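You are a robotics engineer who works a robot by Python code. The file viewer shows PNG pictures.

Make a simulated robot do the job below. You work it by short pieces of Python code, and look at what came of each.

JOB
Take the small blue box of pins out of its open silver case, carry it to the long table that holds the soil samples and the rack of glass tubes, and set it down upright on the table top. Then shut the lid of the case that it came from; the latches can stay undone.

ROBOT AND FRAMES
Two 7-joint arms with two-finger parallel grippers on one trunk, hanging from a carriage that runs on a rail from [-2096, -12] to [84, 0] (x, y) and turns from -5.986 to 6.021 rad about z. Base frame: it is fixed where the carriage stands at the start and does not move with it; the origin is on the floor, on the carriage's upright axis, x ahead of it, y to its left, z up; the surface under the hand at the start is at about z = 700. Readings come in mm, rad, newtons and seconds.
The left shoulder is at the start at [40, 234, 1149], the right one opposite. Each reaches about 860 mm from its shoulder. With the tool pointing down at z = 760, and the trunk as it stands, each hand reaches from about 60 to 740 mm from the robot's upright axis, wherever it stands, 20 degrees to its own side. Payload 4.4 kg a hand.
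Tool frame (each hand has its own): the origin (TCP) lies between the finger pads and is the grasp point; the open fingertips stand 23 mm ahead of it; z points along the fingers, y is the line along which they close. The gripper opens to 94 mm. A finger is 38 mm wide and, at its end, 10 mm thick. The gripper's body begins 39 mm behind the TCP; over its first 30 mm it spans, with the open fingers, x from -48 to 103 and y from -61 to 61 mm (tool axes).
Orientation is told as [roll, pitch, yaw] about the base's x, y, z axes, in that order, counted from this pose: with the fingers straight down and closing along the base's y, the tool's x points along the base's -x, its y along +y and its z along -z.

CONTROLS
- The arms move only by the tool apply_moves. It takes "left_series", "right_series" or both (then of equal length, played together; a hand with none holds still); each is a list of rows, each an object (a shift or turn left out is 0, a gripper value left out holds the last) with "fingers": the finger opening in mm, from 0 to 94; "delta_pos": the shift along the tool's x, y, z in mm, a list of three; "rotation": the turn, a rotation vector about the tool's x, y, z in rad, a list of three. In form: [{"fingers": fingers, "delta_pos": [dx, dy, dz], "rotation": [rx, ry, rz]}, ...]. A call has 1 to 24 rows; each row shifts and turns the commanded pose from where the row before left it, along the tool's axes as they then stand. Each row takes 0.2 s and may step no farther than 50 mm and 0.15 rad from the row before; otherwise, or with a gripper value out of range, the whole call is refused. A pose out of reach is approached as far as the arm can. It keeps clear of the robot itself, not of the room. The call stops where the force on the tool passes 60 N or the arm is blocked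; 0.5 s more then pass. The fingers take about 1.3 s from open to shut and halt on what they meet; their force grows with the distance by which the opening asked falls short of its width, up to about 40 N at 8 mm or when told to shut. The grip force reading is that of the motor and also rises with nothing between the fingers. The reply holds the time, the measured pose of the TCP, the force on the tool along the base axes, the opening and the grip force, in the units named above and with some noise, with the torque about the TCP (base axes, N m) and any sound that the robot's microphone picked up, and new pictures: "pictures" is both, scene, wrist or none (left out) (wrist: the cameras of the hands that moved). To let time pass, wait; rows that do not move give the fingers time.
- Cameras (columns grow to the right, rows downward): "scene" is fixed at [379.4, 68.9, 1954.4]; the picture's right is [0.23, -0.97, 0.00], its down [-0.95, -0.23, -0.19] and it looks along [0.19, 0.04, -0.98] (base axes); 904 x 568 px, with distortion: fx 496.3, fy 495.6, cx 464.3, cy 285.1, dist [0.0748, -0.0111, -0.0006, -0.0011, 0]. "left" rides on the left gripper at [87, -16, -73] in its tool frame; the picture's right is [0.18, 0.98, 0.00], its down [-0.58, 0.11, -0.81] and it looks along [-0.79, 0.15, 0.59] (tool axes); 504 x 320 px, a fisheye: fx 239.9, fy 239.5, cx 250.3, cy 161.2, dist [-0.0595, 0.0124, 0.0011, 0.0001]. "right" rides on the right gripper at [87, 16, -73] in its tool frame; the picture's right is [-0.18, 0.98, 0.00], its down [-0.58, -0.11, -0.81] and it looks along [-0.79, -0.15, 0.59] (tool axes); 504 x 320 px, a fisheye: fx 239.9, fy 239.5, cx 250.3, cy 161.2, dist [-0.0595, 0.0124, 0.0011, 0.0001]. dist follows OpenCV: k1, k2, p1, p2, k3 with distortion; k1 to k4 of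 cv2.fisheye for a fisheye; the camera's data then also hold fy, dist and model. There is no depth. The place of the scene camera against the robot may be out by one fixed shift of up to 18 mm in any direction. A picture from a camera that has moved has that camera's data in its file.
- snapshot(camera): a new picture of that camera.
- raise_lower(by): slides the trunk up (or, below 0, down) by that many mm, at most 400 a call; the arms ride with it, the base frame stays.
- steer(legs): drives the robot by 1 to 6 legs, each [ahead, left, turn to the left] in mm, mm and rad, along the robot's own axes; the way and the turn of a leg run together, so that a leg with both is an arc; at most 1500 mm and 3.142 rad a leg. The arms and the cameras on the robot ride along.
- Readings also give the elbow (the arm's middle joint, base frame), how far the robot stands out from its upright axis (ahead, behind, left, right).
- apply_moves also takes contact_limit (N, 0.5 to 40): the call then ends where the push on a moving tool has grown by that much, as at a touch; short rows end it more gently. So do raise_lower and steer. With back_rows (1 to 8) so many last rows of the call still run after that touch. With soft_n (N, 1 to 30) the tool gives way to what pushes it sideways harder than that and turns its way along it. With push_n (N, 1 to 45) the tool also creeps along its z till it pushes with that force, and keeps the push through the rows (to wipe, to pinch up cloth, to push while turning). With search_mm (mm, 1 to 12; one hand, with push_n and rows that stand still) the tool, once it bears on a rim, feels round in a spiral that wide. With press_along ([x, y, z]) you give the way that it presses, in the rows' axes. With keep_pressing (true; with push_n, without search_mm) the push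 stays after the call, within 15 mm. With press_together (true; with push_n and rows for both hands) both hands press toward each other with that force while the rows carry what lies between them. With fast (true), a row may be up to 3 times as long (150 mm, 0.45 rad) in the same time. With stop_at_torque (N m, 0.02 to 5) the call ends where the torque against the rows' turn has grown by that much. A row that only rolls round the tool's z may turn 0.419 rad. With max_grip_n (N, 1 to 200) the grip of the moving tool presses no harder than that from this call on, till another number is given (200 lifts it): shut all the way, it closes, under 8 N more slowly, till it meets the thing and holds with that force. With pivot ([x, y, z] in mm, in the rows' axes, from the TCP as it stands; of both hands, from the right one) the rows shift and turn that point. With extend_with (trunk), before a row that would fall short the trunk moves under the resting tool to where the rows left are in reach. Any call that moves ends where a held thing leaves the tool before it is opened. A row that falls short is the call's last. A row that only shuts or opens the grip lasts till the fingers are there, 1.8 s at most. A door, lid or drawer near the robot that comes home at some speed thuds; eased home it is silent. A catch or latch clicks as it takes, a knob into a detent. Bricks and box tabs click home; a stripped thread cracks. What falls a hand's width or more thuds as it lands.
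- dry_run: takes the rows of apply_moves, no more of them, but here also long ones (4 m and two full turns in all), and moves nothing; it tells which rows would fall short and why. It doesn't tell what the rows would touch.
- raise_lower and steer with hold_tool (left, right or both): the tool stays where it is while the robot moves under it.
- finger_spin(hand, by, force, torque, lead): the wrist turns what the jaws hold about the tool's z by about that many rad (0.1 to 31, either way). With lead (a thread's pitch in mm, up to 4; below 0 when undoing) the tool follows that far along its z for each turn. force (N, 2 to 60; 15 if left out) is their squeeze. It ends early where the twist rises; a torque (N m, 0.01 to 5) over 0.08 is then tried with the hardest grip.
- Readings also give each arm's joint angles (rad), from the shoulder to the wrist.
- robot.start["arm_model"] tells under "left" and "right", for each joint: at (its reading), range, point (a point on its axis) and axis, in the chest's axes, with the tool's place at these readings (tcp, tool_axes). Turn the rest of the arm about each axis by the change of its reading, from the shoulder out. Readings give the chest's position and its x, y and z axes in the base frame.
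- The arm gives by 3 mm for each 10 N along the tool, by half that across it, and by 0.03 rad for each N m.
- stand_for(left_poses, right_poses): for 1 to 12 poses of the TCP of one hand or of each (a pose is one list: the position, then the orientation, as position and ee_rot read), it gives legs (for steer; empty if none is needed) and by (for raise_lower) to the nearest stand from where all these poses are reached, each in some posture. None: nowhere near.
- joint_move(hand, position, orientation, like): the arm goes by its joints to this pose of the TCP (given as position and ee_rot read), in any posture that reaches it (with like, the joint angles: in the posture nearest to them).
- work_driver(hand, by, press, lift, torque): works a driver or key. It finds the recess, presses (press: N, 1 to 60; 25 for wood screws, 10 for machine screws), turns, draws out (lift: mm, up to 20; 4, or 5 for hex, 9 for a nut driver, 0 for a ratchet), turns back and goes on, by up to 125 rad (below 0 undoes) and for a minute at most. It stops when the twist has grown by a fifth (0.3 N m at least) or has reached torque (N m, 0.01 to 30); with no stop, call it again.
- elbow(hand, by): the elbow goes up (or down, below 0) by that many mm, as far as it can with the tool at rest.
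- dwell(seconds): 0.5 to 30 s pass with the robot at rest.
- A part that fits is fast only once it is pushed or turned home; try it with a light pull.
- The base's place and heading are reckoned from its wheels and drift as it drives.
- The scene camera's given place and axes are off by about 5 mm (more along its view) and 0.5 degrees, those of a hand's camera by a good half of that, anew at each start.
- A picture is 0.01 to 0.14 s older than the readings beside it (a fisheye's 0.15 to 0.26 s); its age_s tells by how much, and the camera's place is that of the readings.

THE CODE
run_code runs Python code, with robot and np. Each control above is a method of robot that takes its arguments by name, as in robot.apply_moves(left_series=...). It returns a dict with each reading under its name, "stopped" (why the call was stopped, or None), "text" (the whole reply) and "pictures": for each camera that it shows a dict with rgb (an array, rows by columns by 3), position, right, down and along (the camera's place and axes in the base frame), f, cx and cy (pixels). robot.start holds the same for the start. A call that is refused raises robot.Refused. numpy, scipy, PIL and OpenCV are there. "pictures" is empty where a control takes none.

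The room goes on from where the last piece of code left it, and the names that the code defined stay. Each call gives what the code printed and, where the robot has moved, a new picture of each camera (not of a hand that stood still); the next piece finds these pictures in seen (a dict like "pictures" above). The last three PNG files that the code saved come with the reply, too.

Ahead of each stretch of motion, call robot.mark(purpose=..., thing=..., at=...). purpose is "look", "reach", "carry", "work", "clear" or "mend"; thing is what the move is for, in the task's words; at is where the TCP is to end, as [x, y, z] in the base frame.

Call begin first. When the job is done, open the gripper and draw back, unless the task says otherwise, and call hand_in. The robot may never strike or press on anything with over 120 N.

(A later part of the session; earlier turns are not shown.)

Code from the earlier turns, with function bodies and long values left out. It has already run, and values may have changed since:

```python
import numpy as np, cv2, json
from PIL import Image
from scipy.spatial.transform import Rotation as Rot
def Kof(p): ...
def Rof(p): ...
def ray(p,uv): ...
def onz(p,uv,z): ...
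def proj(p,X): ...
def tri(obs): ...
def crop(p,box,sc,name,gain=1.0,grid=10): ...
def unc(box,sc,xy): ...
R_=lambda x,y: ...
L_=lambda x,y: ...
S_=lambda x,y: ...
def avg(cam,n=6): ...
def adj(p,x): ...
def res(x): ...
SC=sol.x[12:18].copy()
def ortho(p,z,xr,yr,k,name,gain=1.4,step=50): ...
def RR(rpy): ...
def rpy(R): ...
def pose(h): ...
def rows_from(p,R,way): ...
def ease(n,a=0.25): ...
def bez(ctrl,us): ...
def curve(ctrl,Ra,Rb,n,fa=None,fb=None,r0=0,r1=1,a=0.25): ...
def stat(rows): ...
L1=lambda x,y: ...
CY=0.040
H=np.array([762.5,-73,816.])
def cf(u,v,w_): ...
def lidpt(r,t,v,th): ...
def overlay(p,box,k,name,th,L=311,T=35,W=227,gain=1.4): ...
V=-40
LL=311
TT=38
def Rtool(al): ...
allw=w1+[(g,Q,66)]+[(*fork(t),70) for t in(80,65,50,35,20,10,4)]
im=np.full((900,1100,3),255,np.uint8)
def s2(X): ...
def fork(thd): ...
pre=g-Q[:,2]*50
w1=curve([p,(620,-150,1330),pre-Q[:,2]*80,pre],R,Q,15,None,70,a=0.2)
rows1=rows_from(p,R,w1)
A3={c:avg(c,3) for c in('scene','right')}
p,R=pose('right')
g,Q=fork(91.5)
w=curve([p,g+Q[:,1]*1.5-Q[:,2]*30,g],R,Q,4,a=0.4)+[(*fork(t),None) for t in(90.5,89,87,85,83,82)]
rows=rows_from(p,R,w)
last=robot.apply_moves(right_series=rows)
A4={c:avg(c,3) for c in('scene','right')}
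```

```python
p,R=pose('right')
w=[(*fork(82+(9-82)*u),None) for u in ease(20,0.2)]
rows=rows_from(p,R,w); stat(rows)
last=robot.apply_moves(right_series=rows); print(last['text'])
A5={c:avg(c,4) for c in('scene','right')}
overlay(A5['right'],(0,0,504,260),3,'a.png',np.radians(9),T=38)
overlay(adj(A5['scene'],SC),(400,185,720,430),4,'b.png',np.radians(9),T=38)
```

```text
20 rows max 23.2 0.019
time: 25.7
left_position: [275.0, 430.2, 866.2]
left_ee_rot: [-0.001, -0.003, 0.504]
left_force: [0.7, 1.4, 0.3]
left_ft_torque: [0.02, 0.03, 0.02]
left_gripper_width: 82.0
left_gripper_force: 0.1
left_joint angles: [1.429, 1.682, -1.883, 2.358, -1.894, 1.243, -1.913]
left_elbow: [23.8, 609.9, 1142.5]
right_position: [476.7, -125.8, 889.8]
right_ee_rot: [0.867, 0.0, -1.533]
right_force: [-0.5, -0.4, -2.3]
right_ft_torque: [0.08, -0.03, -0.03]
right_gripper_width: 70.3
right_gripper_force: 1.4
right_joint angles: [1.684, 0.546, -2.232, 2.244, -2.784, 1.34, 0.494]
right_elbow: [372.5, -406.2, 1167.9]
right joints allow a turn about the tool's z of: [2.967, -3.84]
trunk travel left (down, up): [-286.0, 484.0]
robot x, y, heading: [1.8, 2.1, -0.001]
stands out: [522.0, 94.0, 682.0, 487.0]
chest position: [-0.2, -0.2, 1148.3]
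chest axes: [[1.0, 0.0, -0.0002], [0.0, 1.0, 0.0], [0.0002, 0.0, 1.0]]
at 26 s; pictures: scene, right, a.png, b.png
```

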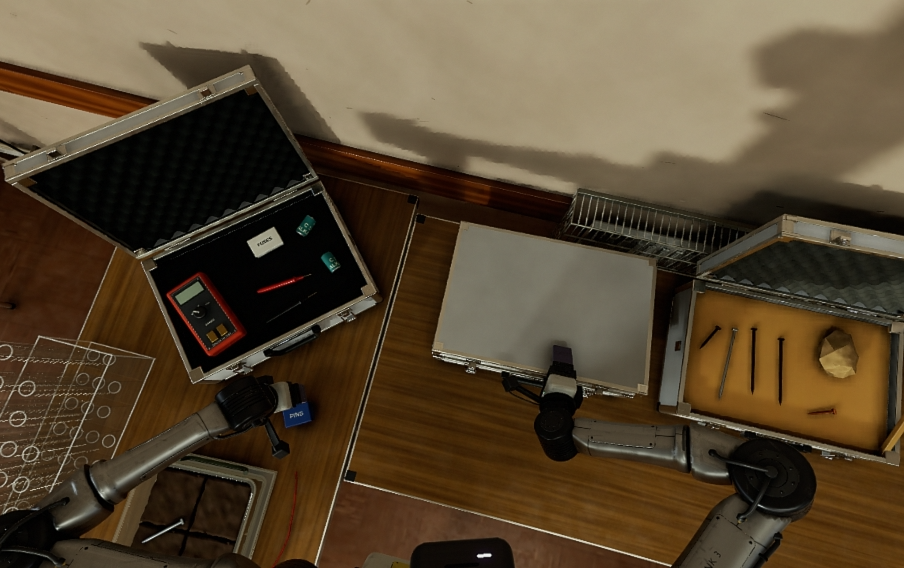

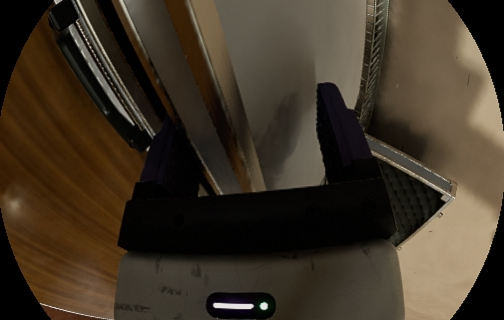

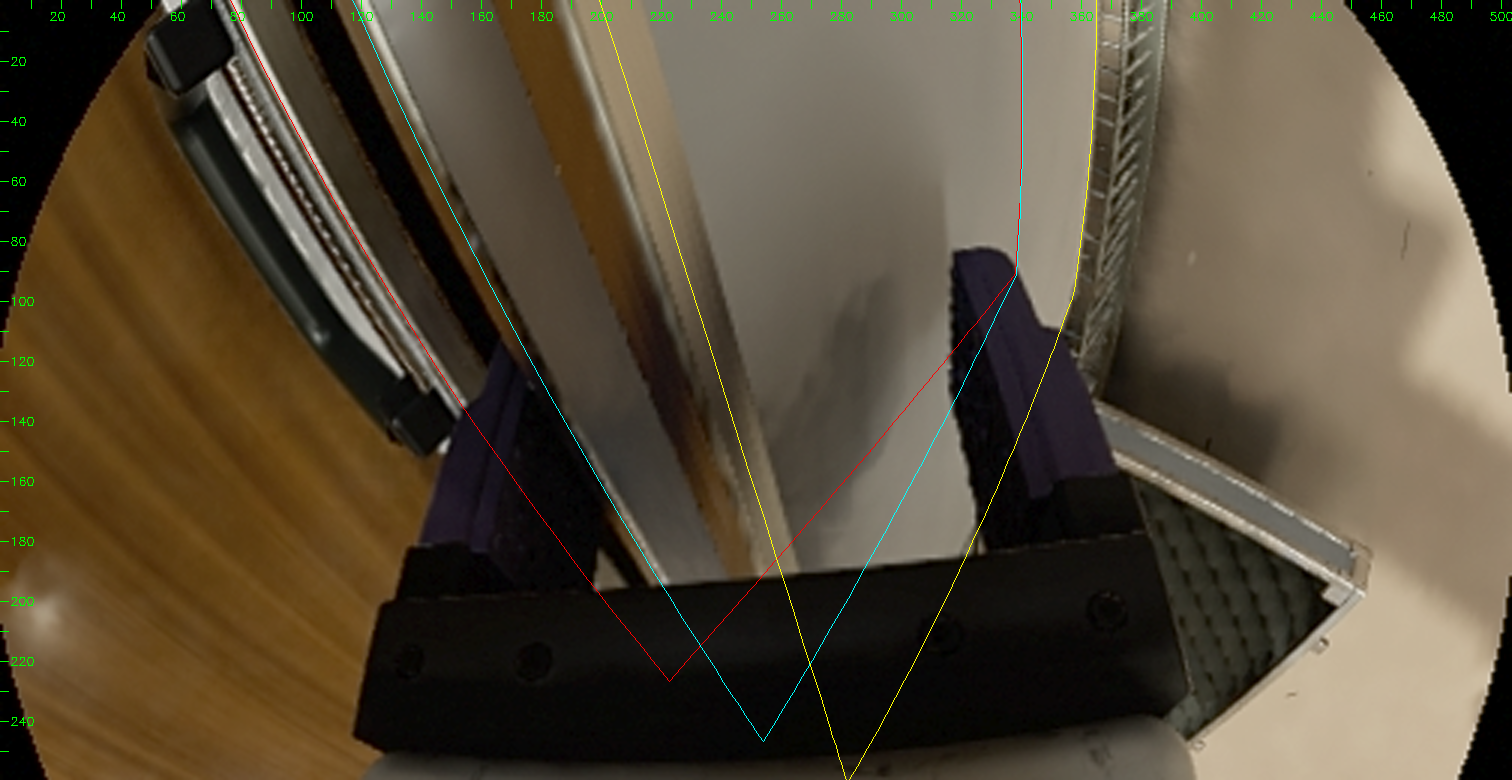

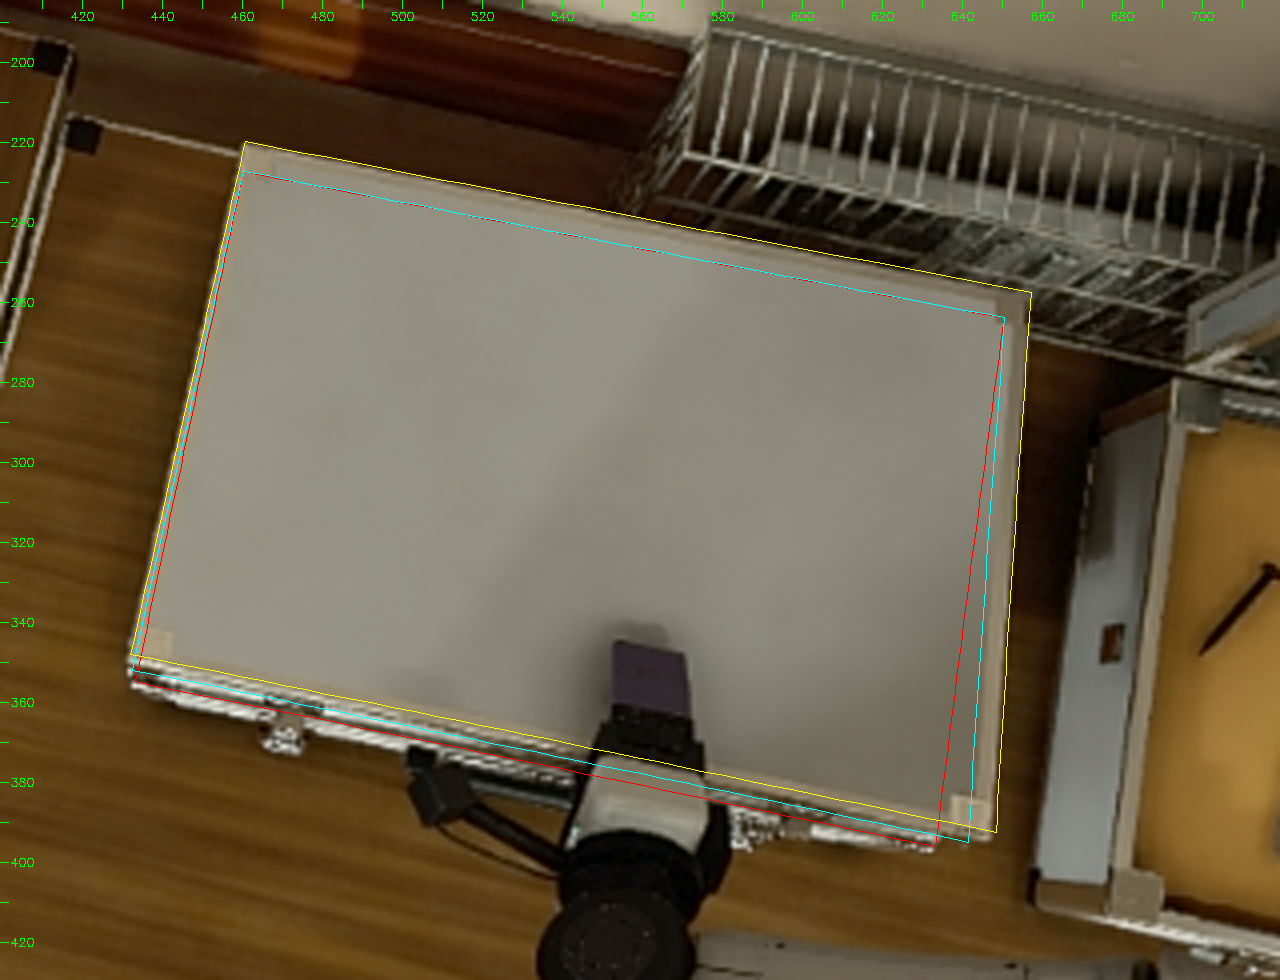

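```python
def tipuw():
    p,R=pose('right'); d=p+R@np.array([0,-last['right_gripper_width']/2,23])-H
    return d[0]*np.cos(CY)+d[1]*np.sin(CY)+312, d[2]
p,R=pose('right'); o0,w0=tipuw(); print(o0,w0)
eu=np.array([np.cos(CY),np.sin(CY),0]); ez=np.array([0,0,1.])
w=[(p+eu*(o-o0)+ez*(h-w0),R,None) for o,h in[(17.5,27.5),(16,23),(14.5,18.5),(13,14),(12,11),(12,9),(12,7),(12,5),(12,3),(12,1)]]
rows=rows_from(p,R,w); stat(rows)
last=robot.apply_moves(right_series=rows,contact_limit=4); print(last['text']); print(tipuw())
A6={c:avg(c,4) for c in('right',)}
crop(A6['right'],(20,0,300,200),5,'a.png',1.8)
```

```text
19.10602929732329 32.11827315403423
10 rows max 4.9 0.0
time: 27.9
left_position: [275.2, 430.2, 866.1]
left_ee_rot: [-0.001, -0.003, 0.504]
left_force: [0.4, -0.1, -0.8]
left_ft_torque: [0.04, -0.01, -0.04]
left_gripper_width: 82.0
left_gripper_force: 0.1
left_joint angles: [1.428, 1.681, -1.885, 2.356, -1.897, 1.239, -1.911]
left_elbow: [24.2, 608.9, 1143.7]
right_position: [467.6, -126.2, 867.2]
right_ee_rot: [0.867, 0.0, -1.533]
right_force: [-0.6, -0.4, -0.4]
right_ft_torque: [0.03, -0.01, -0.01]
right_gripper_width: 69.8
right_gripper_force: 0.5
right_joint angles: [1.632, 0.529, -2.258, 2.227, -2.843, 1.353, 0.529]
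right_elbow: [375.2, -402.4, 1150.6]
right joints allow a turn about the tool's z of: [2.618, -3.84]
trunk travel left (down, up): [-287.0, 483.0]
robot x, y, heading: [1.8, 2.1, -0.001]
stands out: [516.0, 94.0, 682.0, 482.0]
chest position: [-0.0, 1.1, 1151.0]
chest axes: [[1.0, 0.0, -0.0001], [0.0, 1.0, 0.0], [0.0001, 0.0, 1.0]]
stopped in row 8 (right hand): the force on the tool changed by as much as was asked; the commanded pose now lies on the row's line, as far along as the tool got
(np.float64(10.159091357443515), np.float64(9.708870909236339))
at 28 s; pictures: scene, right, a.png
```

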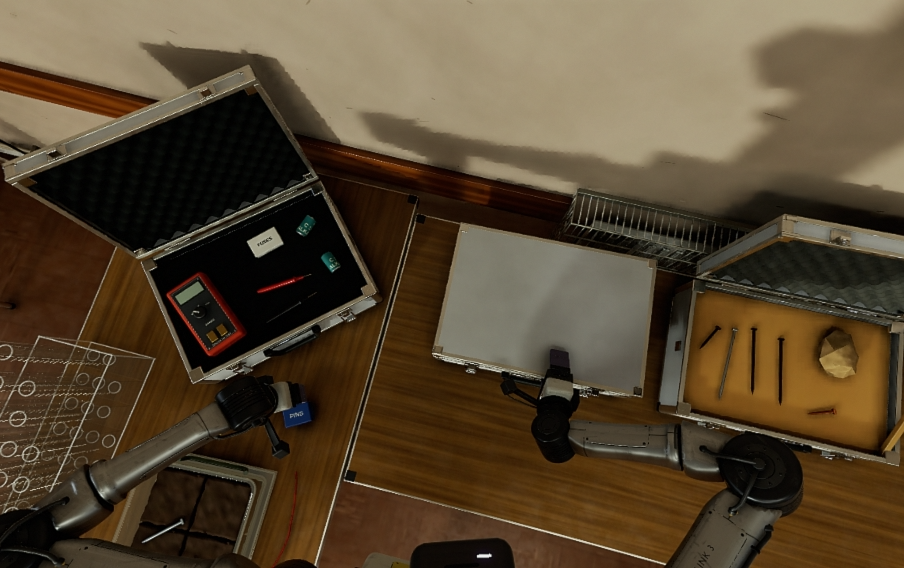

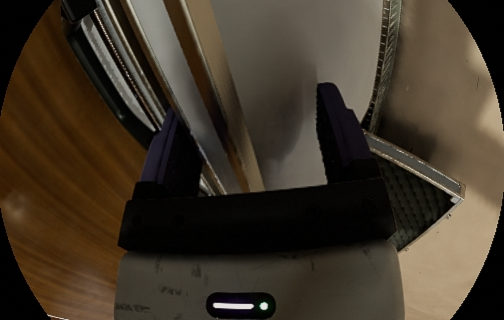

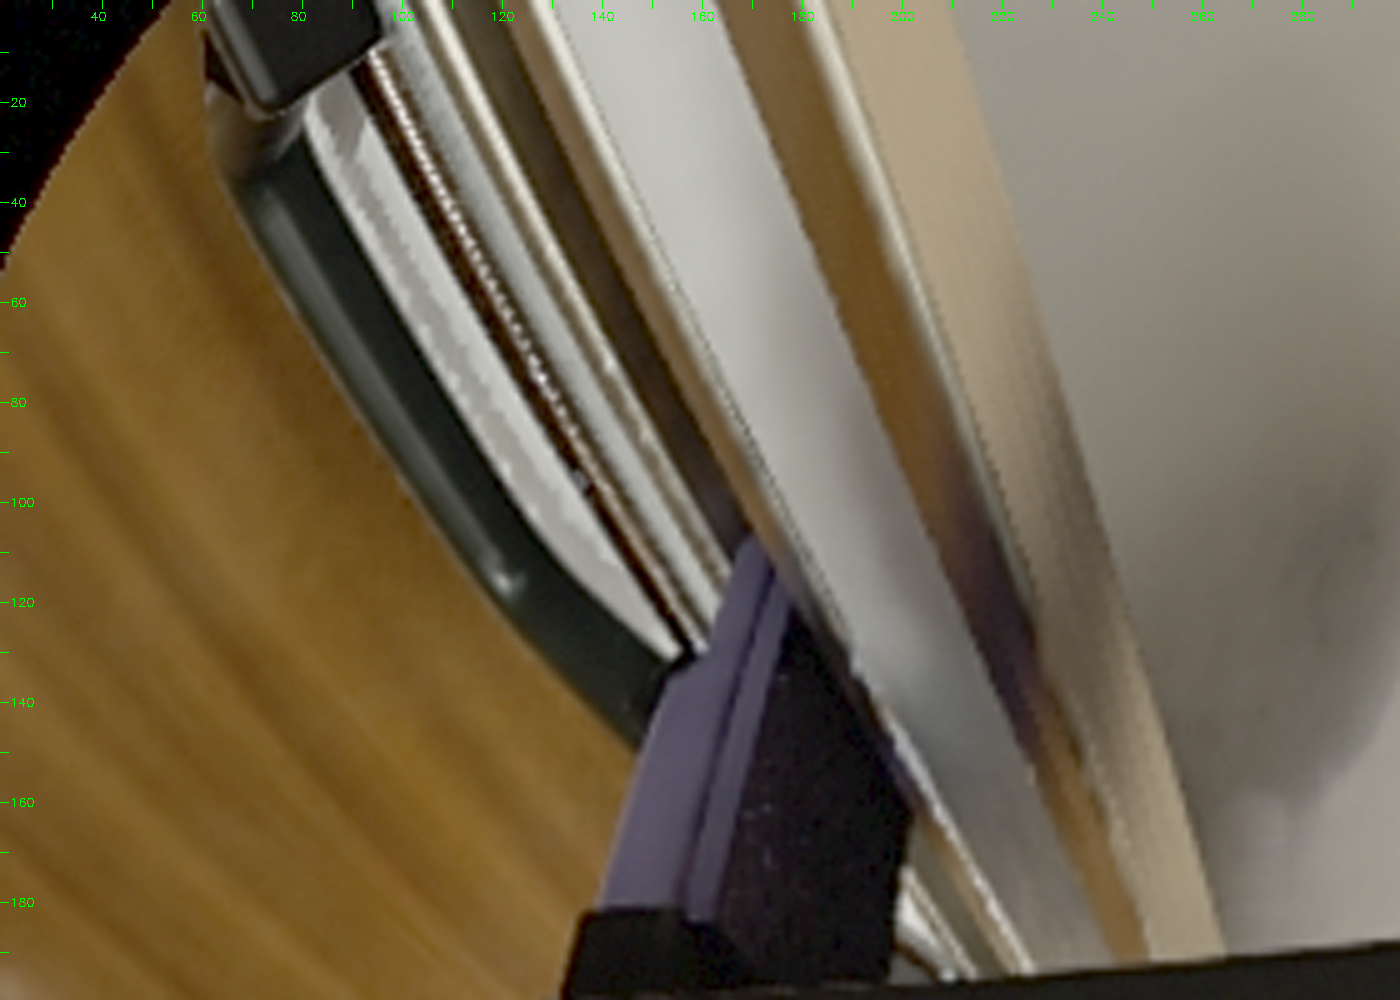

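```python
def uw(X): d=X-H; return round(d[0]*np.cos(CY)+d[1]*np.sin(CY)+312,1), round(d[2],1), round(X[1],1)
for uv in[(435,10),(608,365),(650,438),(720,560)]: print('rim',uw(onz(A6['right'],unc((20,0),5,uv),818)))
for uv in[(520,20),(700,430),(770,560)]: print('lid lower edge',uw(onz(A6['right'],unc((20,0),5,uv),833)))
p,R=pose('right')
# finger features on its side plane x=+19
for uv in[(715,918),(790,610),(742,540),(705,655),(668,680),(600,905)]:
    o,d=ray(A6['right'],unc((20,0),5,uv)); o=R.T@(o-p); d=R.T@d; X=o+d*(19-o[0])/d[0]; print(uv,X.round(1),uw(p+R@X))
```

```text
rim (np.float64(3.1), np.float64(2.0), np.float64(-43.3))
rim (np.float64(3.1), np.float64(2.0), np.float64(-85.4))
rim (np.float64(3.3), np.float64(2.0), np.float64(-95.2))
rim (np.float64(3.5), np.float64(2.0), np.float64(-113.2))
lid lower edge (np.float64(4.6), np.float64(17.0), np.float64(-47.5))
lid lower edge (np.float64(3.4), np.float64(17.0), np.float64(-90.3))
lid lower edge (np.float64(3.6), np.float64(17.0), np.float64(-107.2))
(715, 918) [ 19.  -29.6 -27.6] (np.float64(-24.9), np.float64(46.5), np.float64(-108.7))
(790, 610) [ 19.  -29.9   5.7] (np.float64(0.3), np.float64(24.7), np.float64(-107.8))
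(742, 540) [ 19.  -38.4  18.2] (np.float64(4.3), np.float64(10.1), np.float64(-107.6))
(705, 655) [ 19.  -38.1   1.8] (np.float64(-8.1), np.float64(21.0), np.float64(-108.1))
(668, 680) [ 19.  -41.6  -0.7] (np.float64(-12.2), np.float64(19.9), np.float64(-108.2))
(600, 905) [ 19.  -41.6 -25.4] (np.float64(-31.0), np.float64(35.9), np.float64(-109.0))
at 28 s; pictures: none, as the robot has not moved
```

```python
p,R=pose('right')
w=[(p+eu*a+ez*b,R,None) for a,b in[(-1.8,0.2),(-3.6,0),(-5.2,-1.6),(-6.8,-3.4),(-8.4,-5.2),(-10,-6.8),(-12,-8),(-15,-8.5),(-20,-8),(-26,-6)]]
rows=rows_from(p,R,w); stat(rows)
last=robot.apply_moves(right_series=rows); print(last['text']); print(tipuw())
A7={c:avg(c,4) for c in('right','scene')}
crop(A7['right'],(60,0,340,200),5,'a.png',1.6)
overlay(adj(A7['scene'],SC),(400,185,720,430),4,'b.png',0,T=38)
```

```text
10 rows max 6.3 0.0
time: 30.4
left_position: [277.5, 428.9, 865.4]
left_ee_rot: [-0.001, -0.005, 0.504]
left_force: [0.5, 0.9, -0.6]
left_ft_torque: [0.0, 0.02, 0.0]
left_gripper_width: 82.0
left_gripper_force: 0.2
left_joint angles: [1.428, 1.681, -1.885, 2.356, -1.897, 1.239, -1.911]
left_elbow: [24.2, 608.9, 1143.7]
right_position: [449.9, -126.7, 867.7]
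right_ee_rot: [0.888, 0.0, -1.536]
right_force: [6.8, -0.1, 13.1]
right_ft_torque: [-0.02, -0.27, -0.15]
right_gripper_width: 68.3
right_gripper_force: 0.1
right_joint angles: [1.696, 0.45, -2.379, 2.283, -2.869, 1.4, 0.682]
right_elbow: [384.9, -377.1, 1171.0]
right joints allow a turn about the tool's z of: [2.443, -3.84]
trunk travel left (down, up): [-287.0, 483.0]
robot x, y, heading: [1.7, 2.1, -0.001]
stands out: [497.0, 94.0, 681.0, 457.0]
chest position: [2.1, -1.0, 1150.3]
chest axes: [[1.0, -0.0002, 0.0019], [0.0002, 1.0, -0.0003], [-0.0019, 0.0003, 1.0]]
(np.float64(-6.201120611874217), np.float64(10.693848773889954))
at 30 s; pictures: scene, right, a.png, b.png
```

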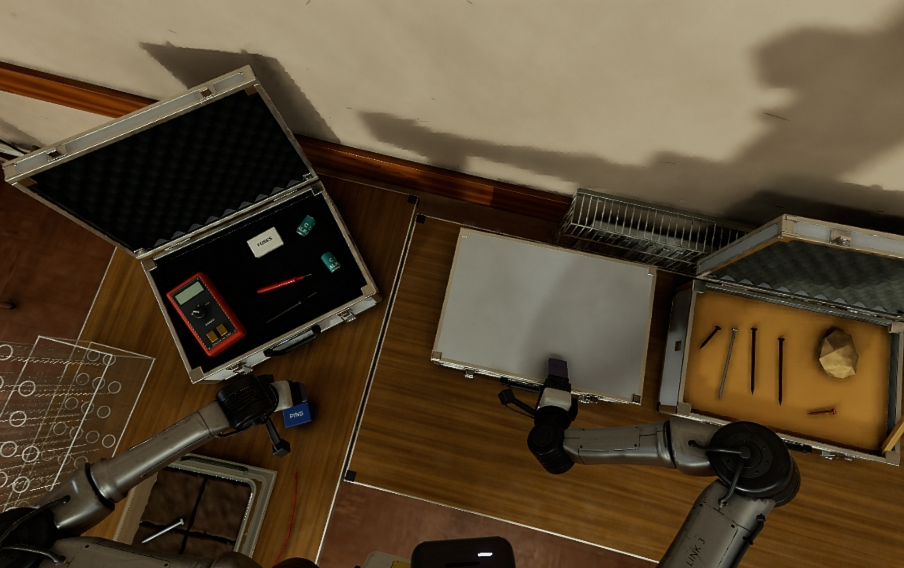

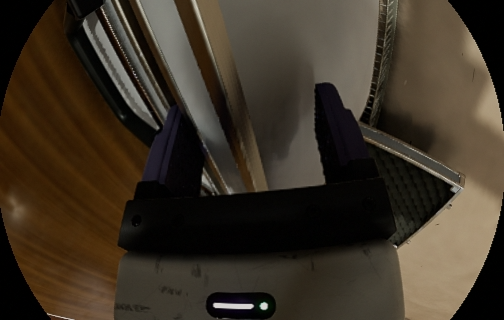

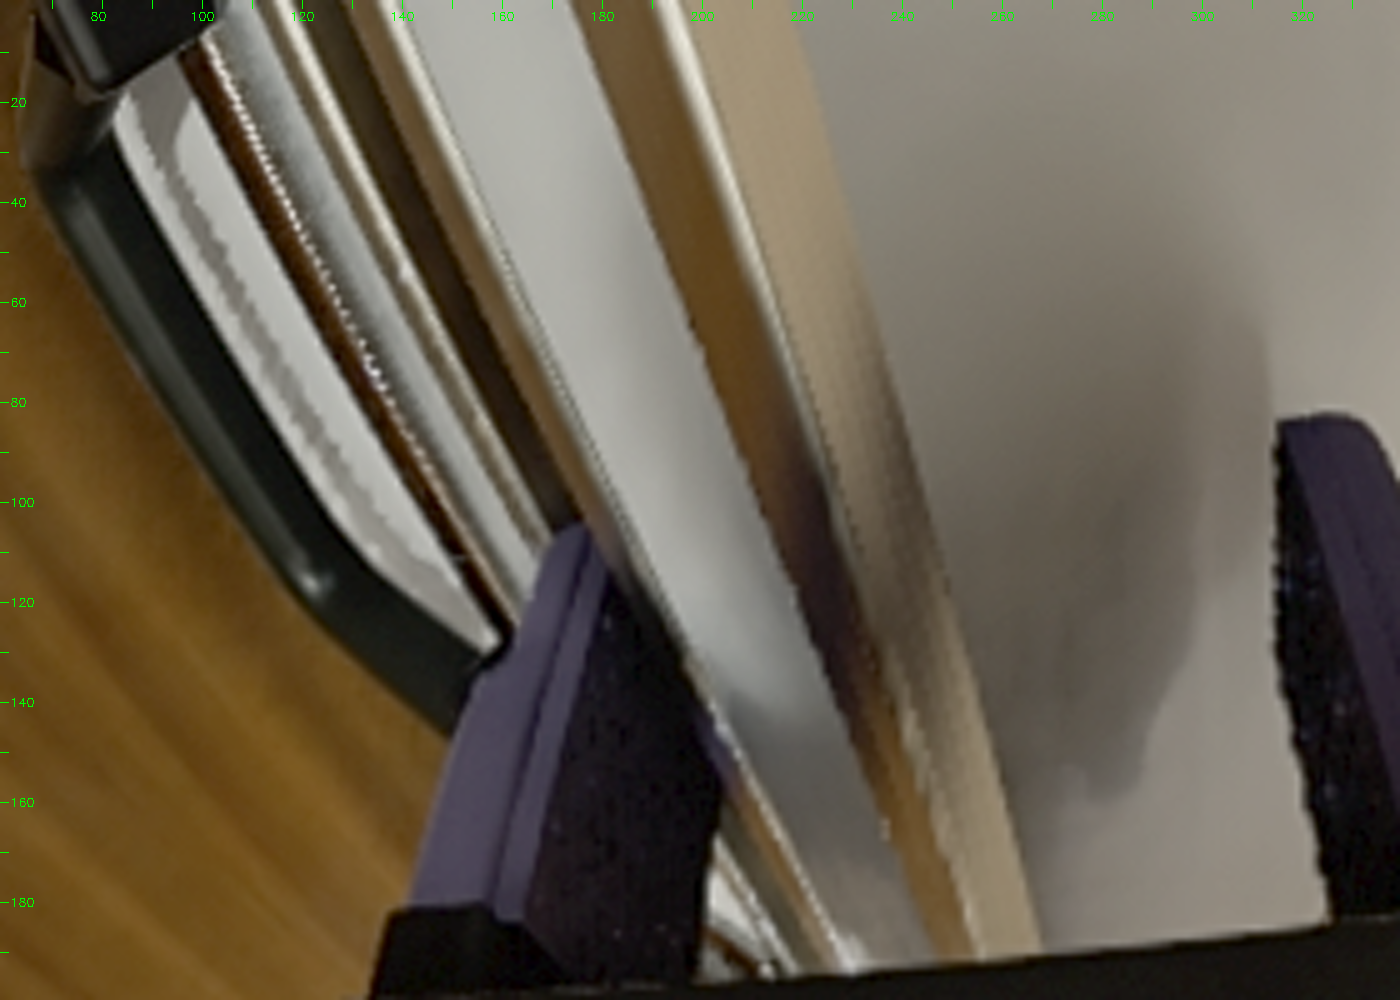

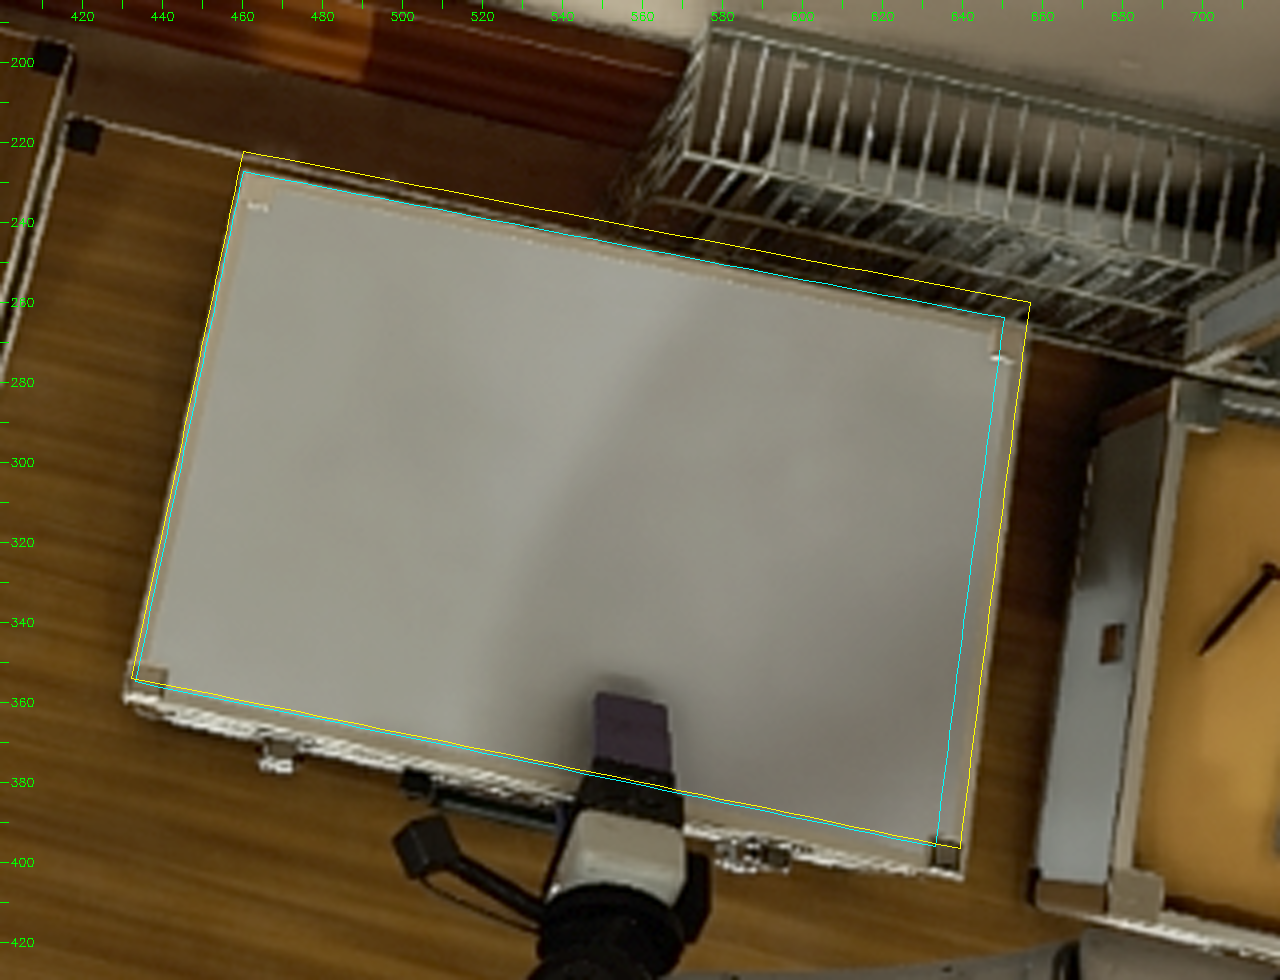

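```python
for uv in[(275,10),(405,268),(540,515)]: print('rim',uw(onz(A7['right'],unc((60,0),5,uv),818)))
for uv in[(360,10),(575,505)]: print('lid lower edge',uw(onz(A7['right'],unc((60,0),5,uv),832)))
p,R=pose('right')
for xs in(19,15):
  for uv in[(525,920),(610,575),(597,530),(585,522),(560,532),(548,548),(505,655),(1277,425),(1330,413),(1368,425)]:
    o,d=ray(A7['right'],unc((60,0),5,uv)); o=R.T@(o-p); d=R.T@d; X=o+d*(xs-o[0])/d[0]; print(uv,X.round(1),[float(v) for v in uw(p+R@X)])
s7=adj(A7['scene'],SC)
for uv in[(243,172),(1028,325)]: print(onz(s7,unc((400,185),4,uv),855), )
print(lidpt(3,38,227,0.04),lidpt(3,38,-227,0.04))
crop(A3['right'],(125,70,385,200),6,'a.png',1.8)
```

```text
rim (np.float64(-11.2), np.float64(2.0), np.float64(-45.3))
rim (np.float64(-10.4), np.float64(2.0), np.float64(-76.0))
rim (np.float64(-9.8), np.float64(2.0), np.float64(-109.9))
lid lower edge (np.float64(-9.6), np.float64(16.0), np.float64(-48.4))
lid lower edge (np.float64(-11.1), np.float64(16.0), np.float64(-102.7))
(525, 920) [ 19.  -30.1 -27.9] [-43.1, 46.0, -109.1]
(610, 575) [ 19.  -30.3  10.4] [-13.4, 21.7, -108.1]
(597, 530) [ 19.  -33.5  18. ] [-9.5, 14.4, -108.0]
(585, 522) [ 19.  -35.3  19.8] [-9.3, 11.8, -108.0]
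(560, 532) [ 19. -38.  19.] [-11.6, 10.2, -108.0]
(548, 548) [ 19.  -38.9  16.8] [-13.9, 11.0, -108.1]
(505, 655) [ 19.  -39.7   1.8] [-26.0, 19.8, -108.5]
(1277, 425) [19.  34.  18.7] [33.5, 66.3, -106.5]
(1330, 413) [19.  39.6 19.9] [38.0, 69.8, -106.3]
(1368, 425) [19.  42.8 17.6] [38.2, 73.8, -106.3]
(525, 920) [ 15.  -32.8 -25.3] [-42.8, 42.2, -113.1]
(610, 575) [ 15.  -33.   15.3] [-11.4, 16.5, -112.0]
(597, 530) [ 15.  -36.4  23.3] [-7.3, 8.8, -111.9]
(585, 522) [ 15.  -38.3  25.3] [-7.0, 6.0, -111.9]
(560, 532) [ 15.  -41.2  24.4] [-9.5, 4.3, -112.0]
(548, 548) [ 15.  -42.1  22. ] [-11.9, 5.1, -112.0]
(505, 655) [ 15.  -43.    6.2] [-24.7, 14.5, -112.5]
(1277, 425) [15.  35.1 24. ] [38.4, 63.8, -110.3]
(1330, 413) [15.  41.  25.4] [43.1, 67.5, -110.1]
(1368, 425) [15.  44.4 22.9] [43.3, 71.7, -110.1]
[737.392 150.22  855.   ]
[ 754.24  -301.265  855.   ]
[751.946 153.759 854.09 ] [ 770.101 -299.878  854.09 ]
at 30 s; pictures: a.png
```

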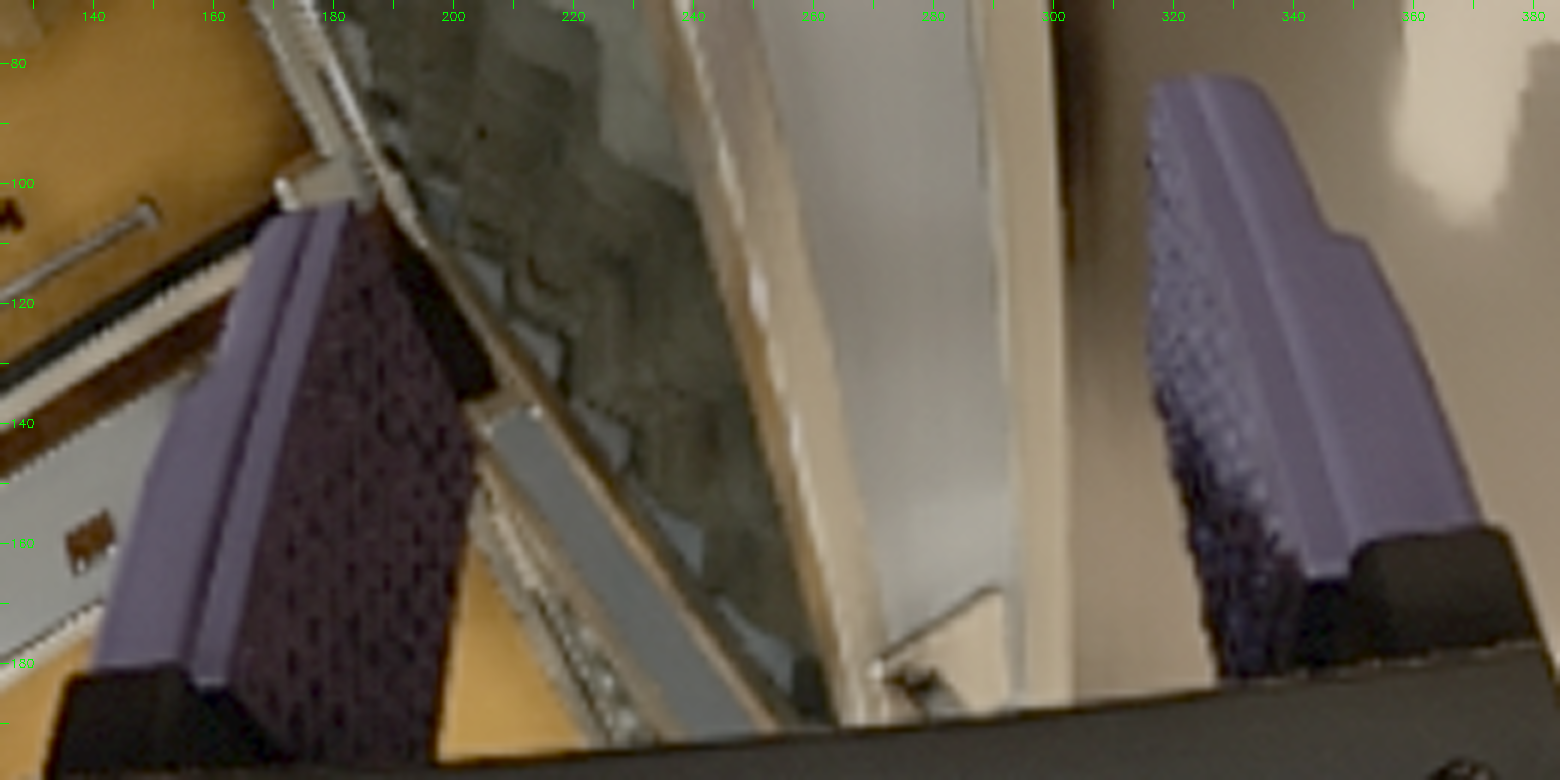

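```python
Rc=RR([0.867,0,-1.533])
robot.mark(purpose='mend',thing='lid of the case',at=[449,-127,869])
rows=[{'delta_pos':(Rc.T@(eu*a+ez*b)).tolist()} for a,b in[(4.5,3),(3.3,3.8)]]
last=robot.apply_moves(right_series=rows); print(last['text']); print(tipuw())
A8={c:avg(c,4) for c in('right',)}
crop(A8['right'],(60,0,340,200),5,'a.png',1.6)
```

```text
time: 31.2
left_position: [274.9, 429.9, 865.7]
left_ee_rot: [-0.001, -0.003, 0.504]
left_force: [-0.6, 0.1, -0.2]
left_ft_torque: [0.02, -0.01, 0.04]
left_gripper_width: 82.0
left_gripper_force: 0.0
left_joint angles: [1.428, 1.681, -1.887, 2.354, -1.897, 1.237, -1.911]
left_elbow: [28.2, 612.3, 1142.7]
right_position: [450.9, -125.5, 868.3]
right_ee_rot: [0.87, -0.001, -1.532]
right_force: [1.0, -0.3, -0.3]
right_ft_torque: [0.05, -0.07, -0.03]
right_gripper_width: 70.2
right_gripper_force: 0.1
right_joint angles: [1.667, 0.49, -2.325, 2.272, -2.855, 1.388, 0.613]
right_elbow: [380.6, -392.6, 1163.7]
right joints allow a turn about the tool's z of: [2.443, -3.84]
trunk travel left (down, up): [-287.0, 483.0]
robot x, y, heading: [1.7, 2.1, -0.001]
stands out: [499.0, 94.0, 682.0, 470.0]
chest position: [-0.5, -0.6, 1151.2]
chest axes: [[1.0, 0.0, -0.0001], [0.0, 1.0, -0.0001], [0.0001, 0.0001, 1.0]]
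(np.float64(-6.504086019565875), np.float64(10.641064553361048))
at 31 s; pictures: scene, a.png
```

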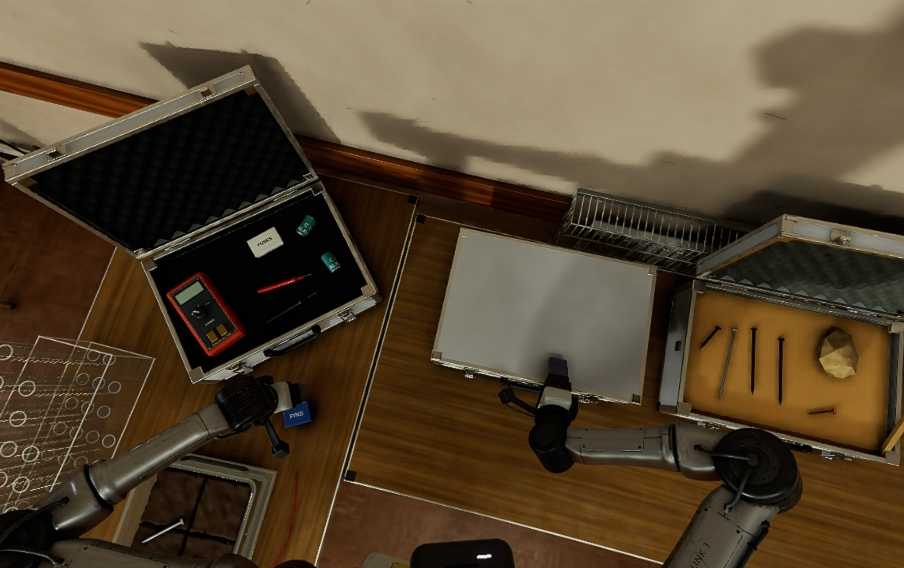

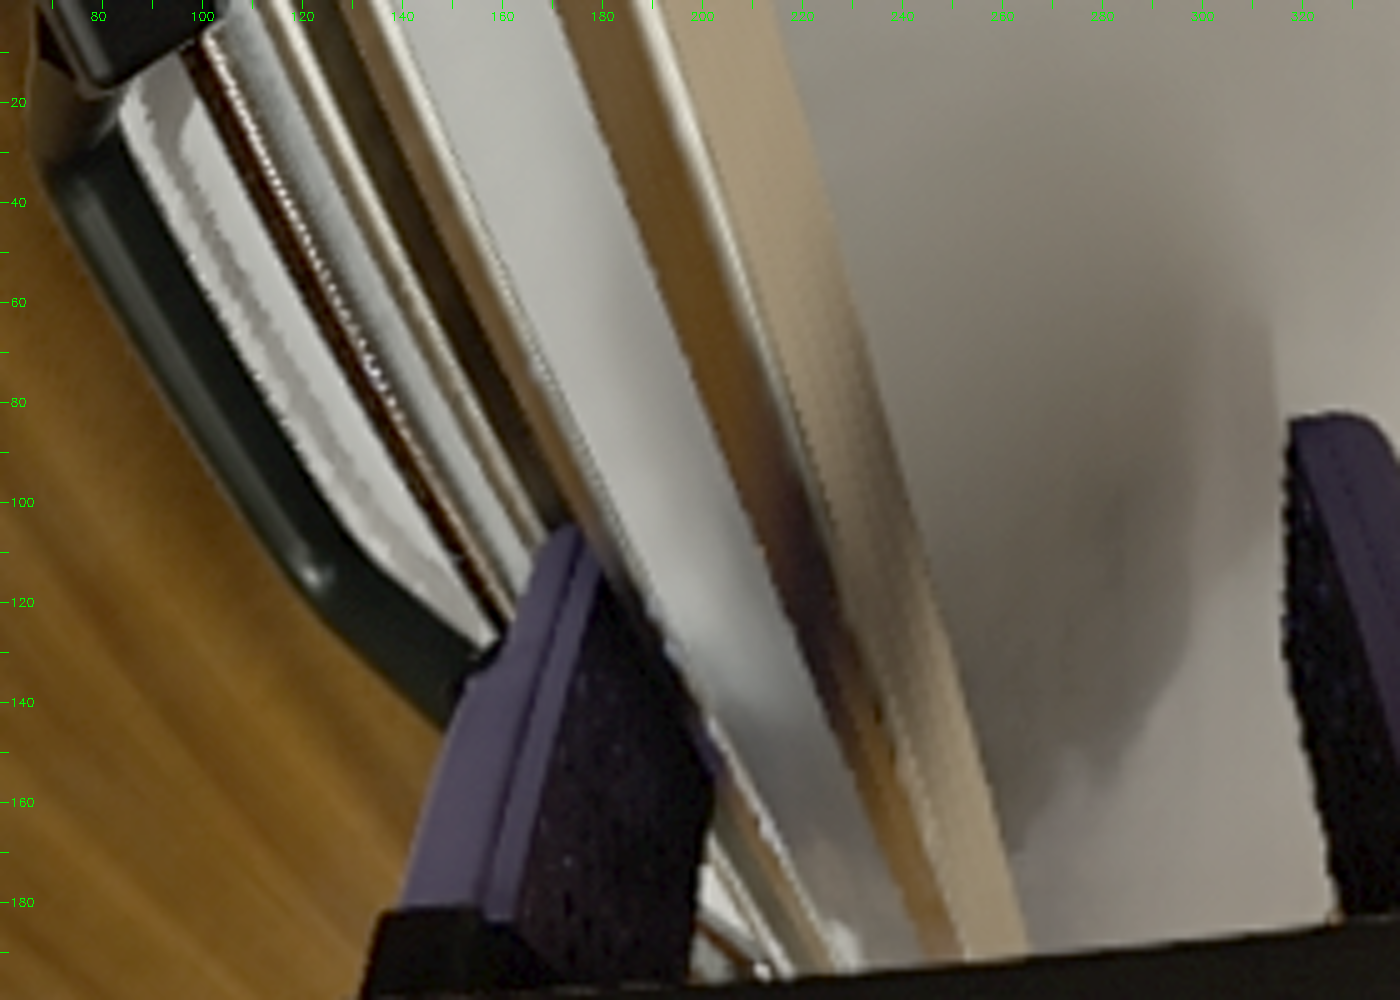

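```python
p,R=pose('right')
robot.mark(purpose='work',thing='lid of the case',at=[432,-126,865])
w=[(p+eu*a+ez*b,R,None) for a,b in[(-0.7,1.2),(-1.9,1.2),(-3,0.3),(-4,-1.1),(-5,-2.5),(-6,-3.6),(-7.5,-4.3),(-10,-4.3),(-14,-3.7),(-18,-3)]]
rows=rows_from(p,R,w); stat(rows)
last=robot.apply_moves(right_series=rows,contact_limit=5); print(last['text']); print(tipuw())
A9={c:avg(c,4) for c in('right','scene')}
crop(A9['right'],(60,0,340,200),5,'a.png',1.6)
overlay(adj(A9['scene'],SC),(400,185,720,430),4,'b.png',0,T=38)
```

```text
10 rows max 4.1 0.0
time: 33.7
left_position: [275.1, 430.0, 865.2]
left_ee_rot: [-0.001, -0.003, 0.504]
left_force: [-0.4, -2.0, 0.4]
left_ft_torque: [-0.01, 0.03, 0.01]
left_gripper_width: 82.0
left_gripper_force: 0.1
left_joint angles: [1.429, 1.682, -1.883, 2.356, -1.894, 1.243, -1.913]
left_elbow: [26.5, 608.8, 1140.6]
right_position: [433.4, -127.4, 864.6]
right_ee_rot: [0.866, -0.002, -1.531]
right_force: [0.4, -0.7, 0.3]
right_ft_torque: [-0.03, 0.01, -0.02]
right_gripper_width: 70.2
right_gripper_force: 0.1
right_joint angles: [1.709, 0.442, -2.402, 2.323, -2.861, 1.417, 0.709]
right_elbow: [387.5, -377.9, 1170.4]
right joints allow a turn about the tool's z of: [2.269, -3.84]
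trunk travel left (down, up): [-287.0, 483.0]
robot x, y, heading: [1.8, 2.1, -0.001]
stands out: [480.0, 94.0, 682.0, 454.0]
chest position: [1.5, 0.8, 1149.8]
chest axes: [[1.0, 0.0, 0.0], [0.0, 1.0, 0.0], [0.0, 0.0, 1.0]]
(np.float64(-24.232632941409918), np.float64(6.961675602996706))
at 34 s; pictures: scene, right, a.png, b.png
```

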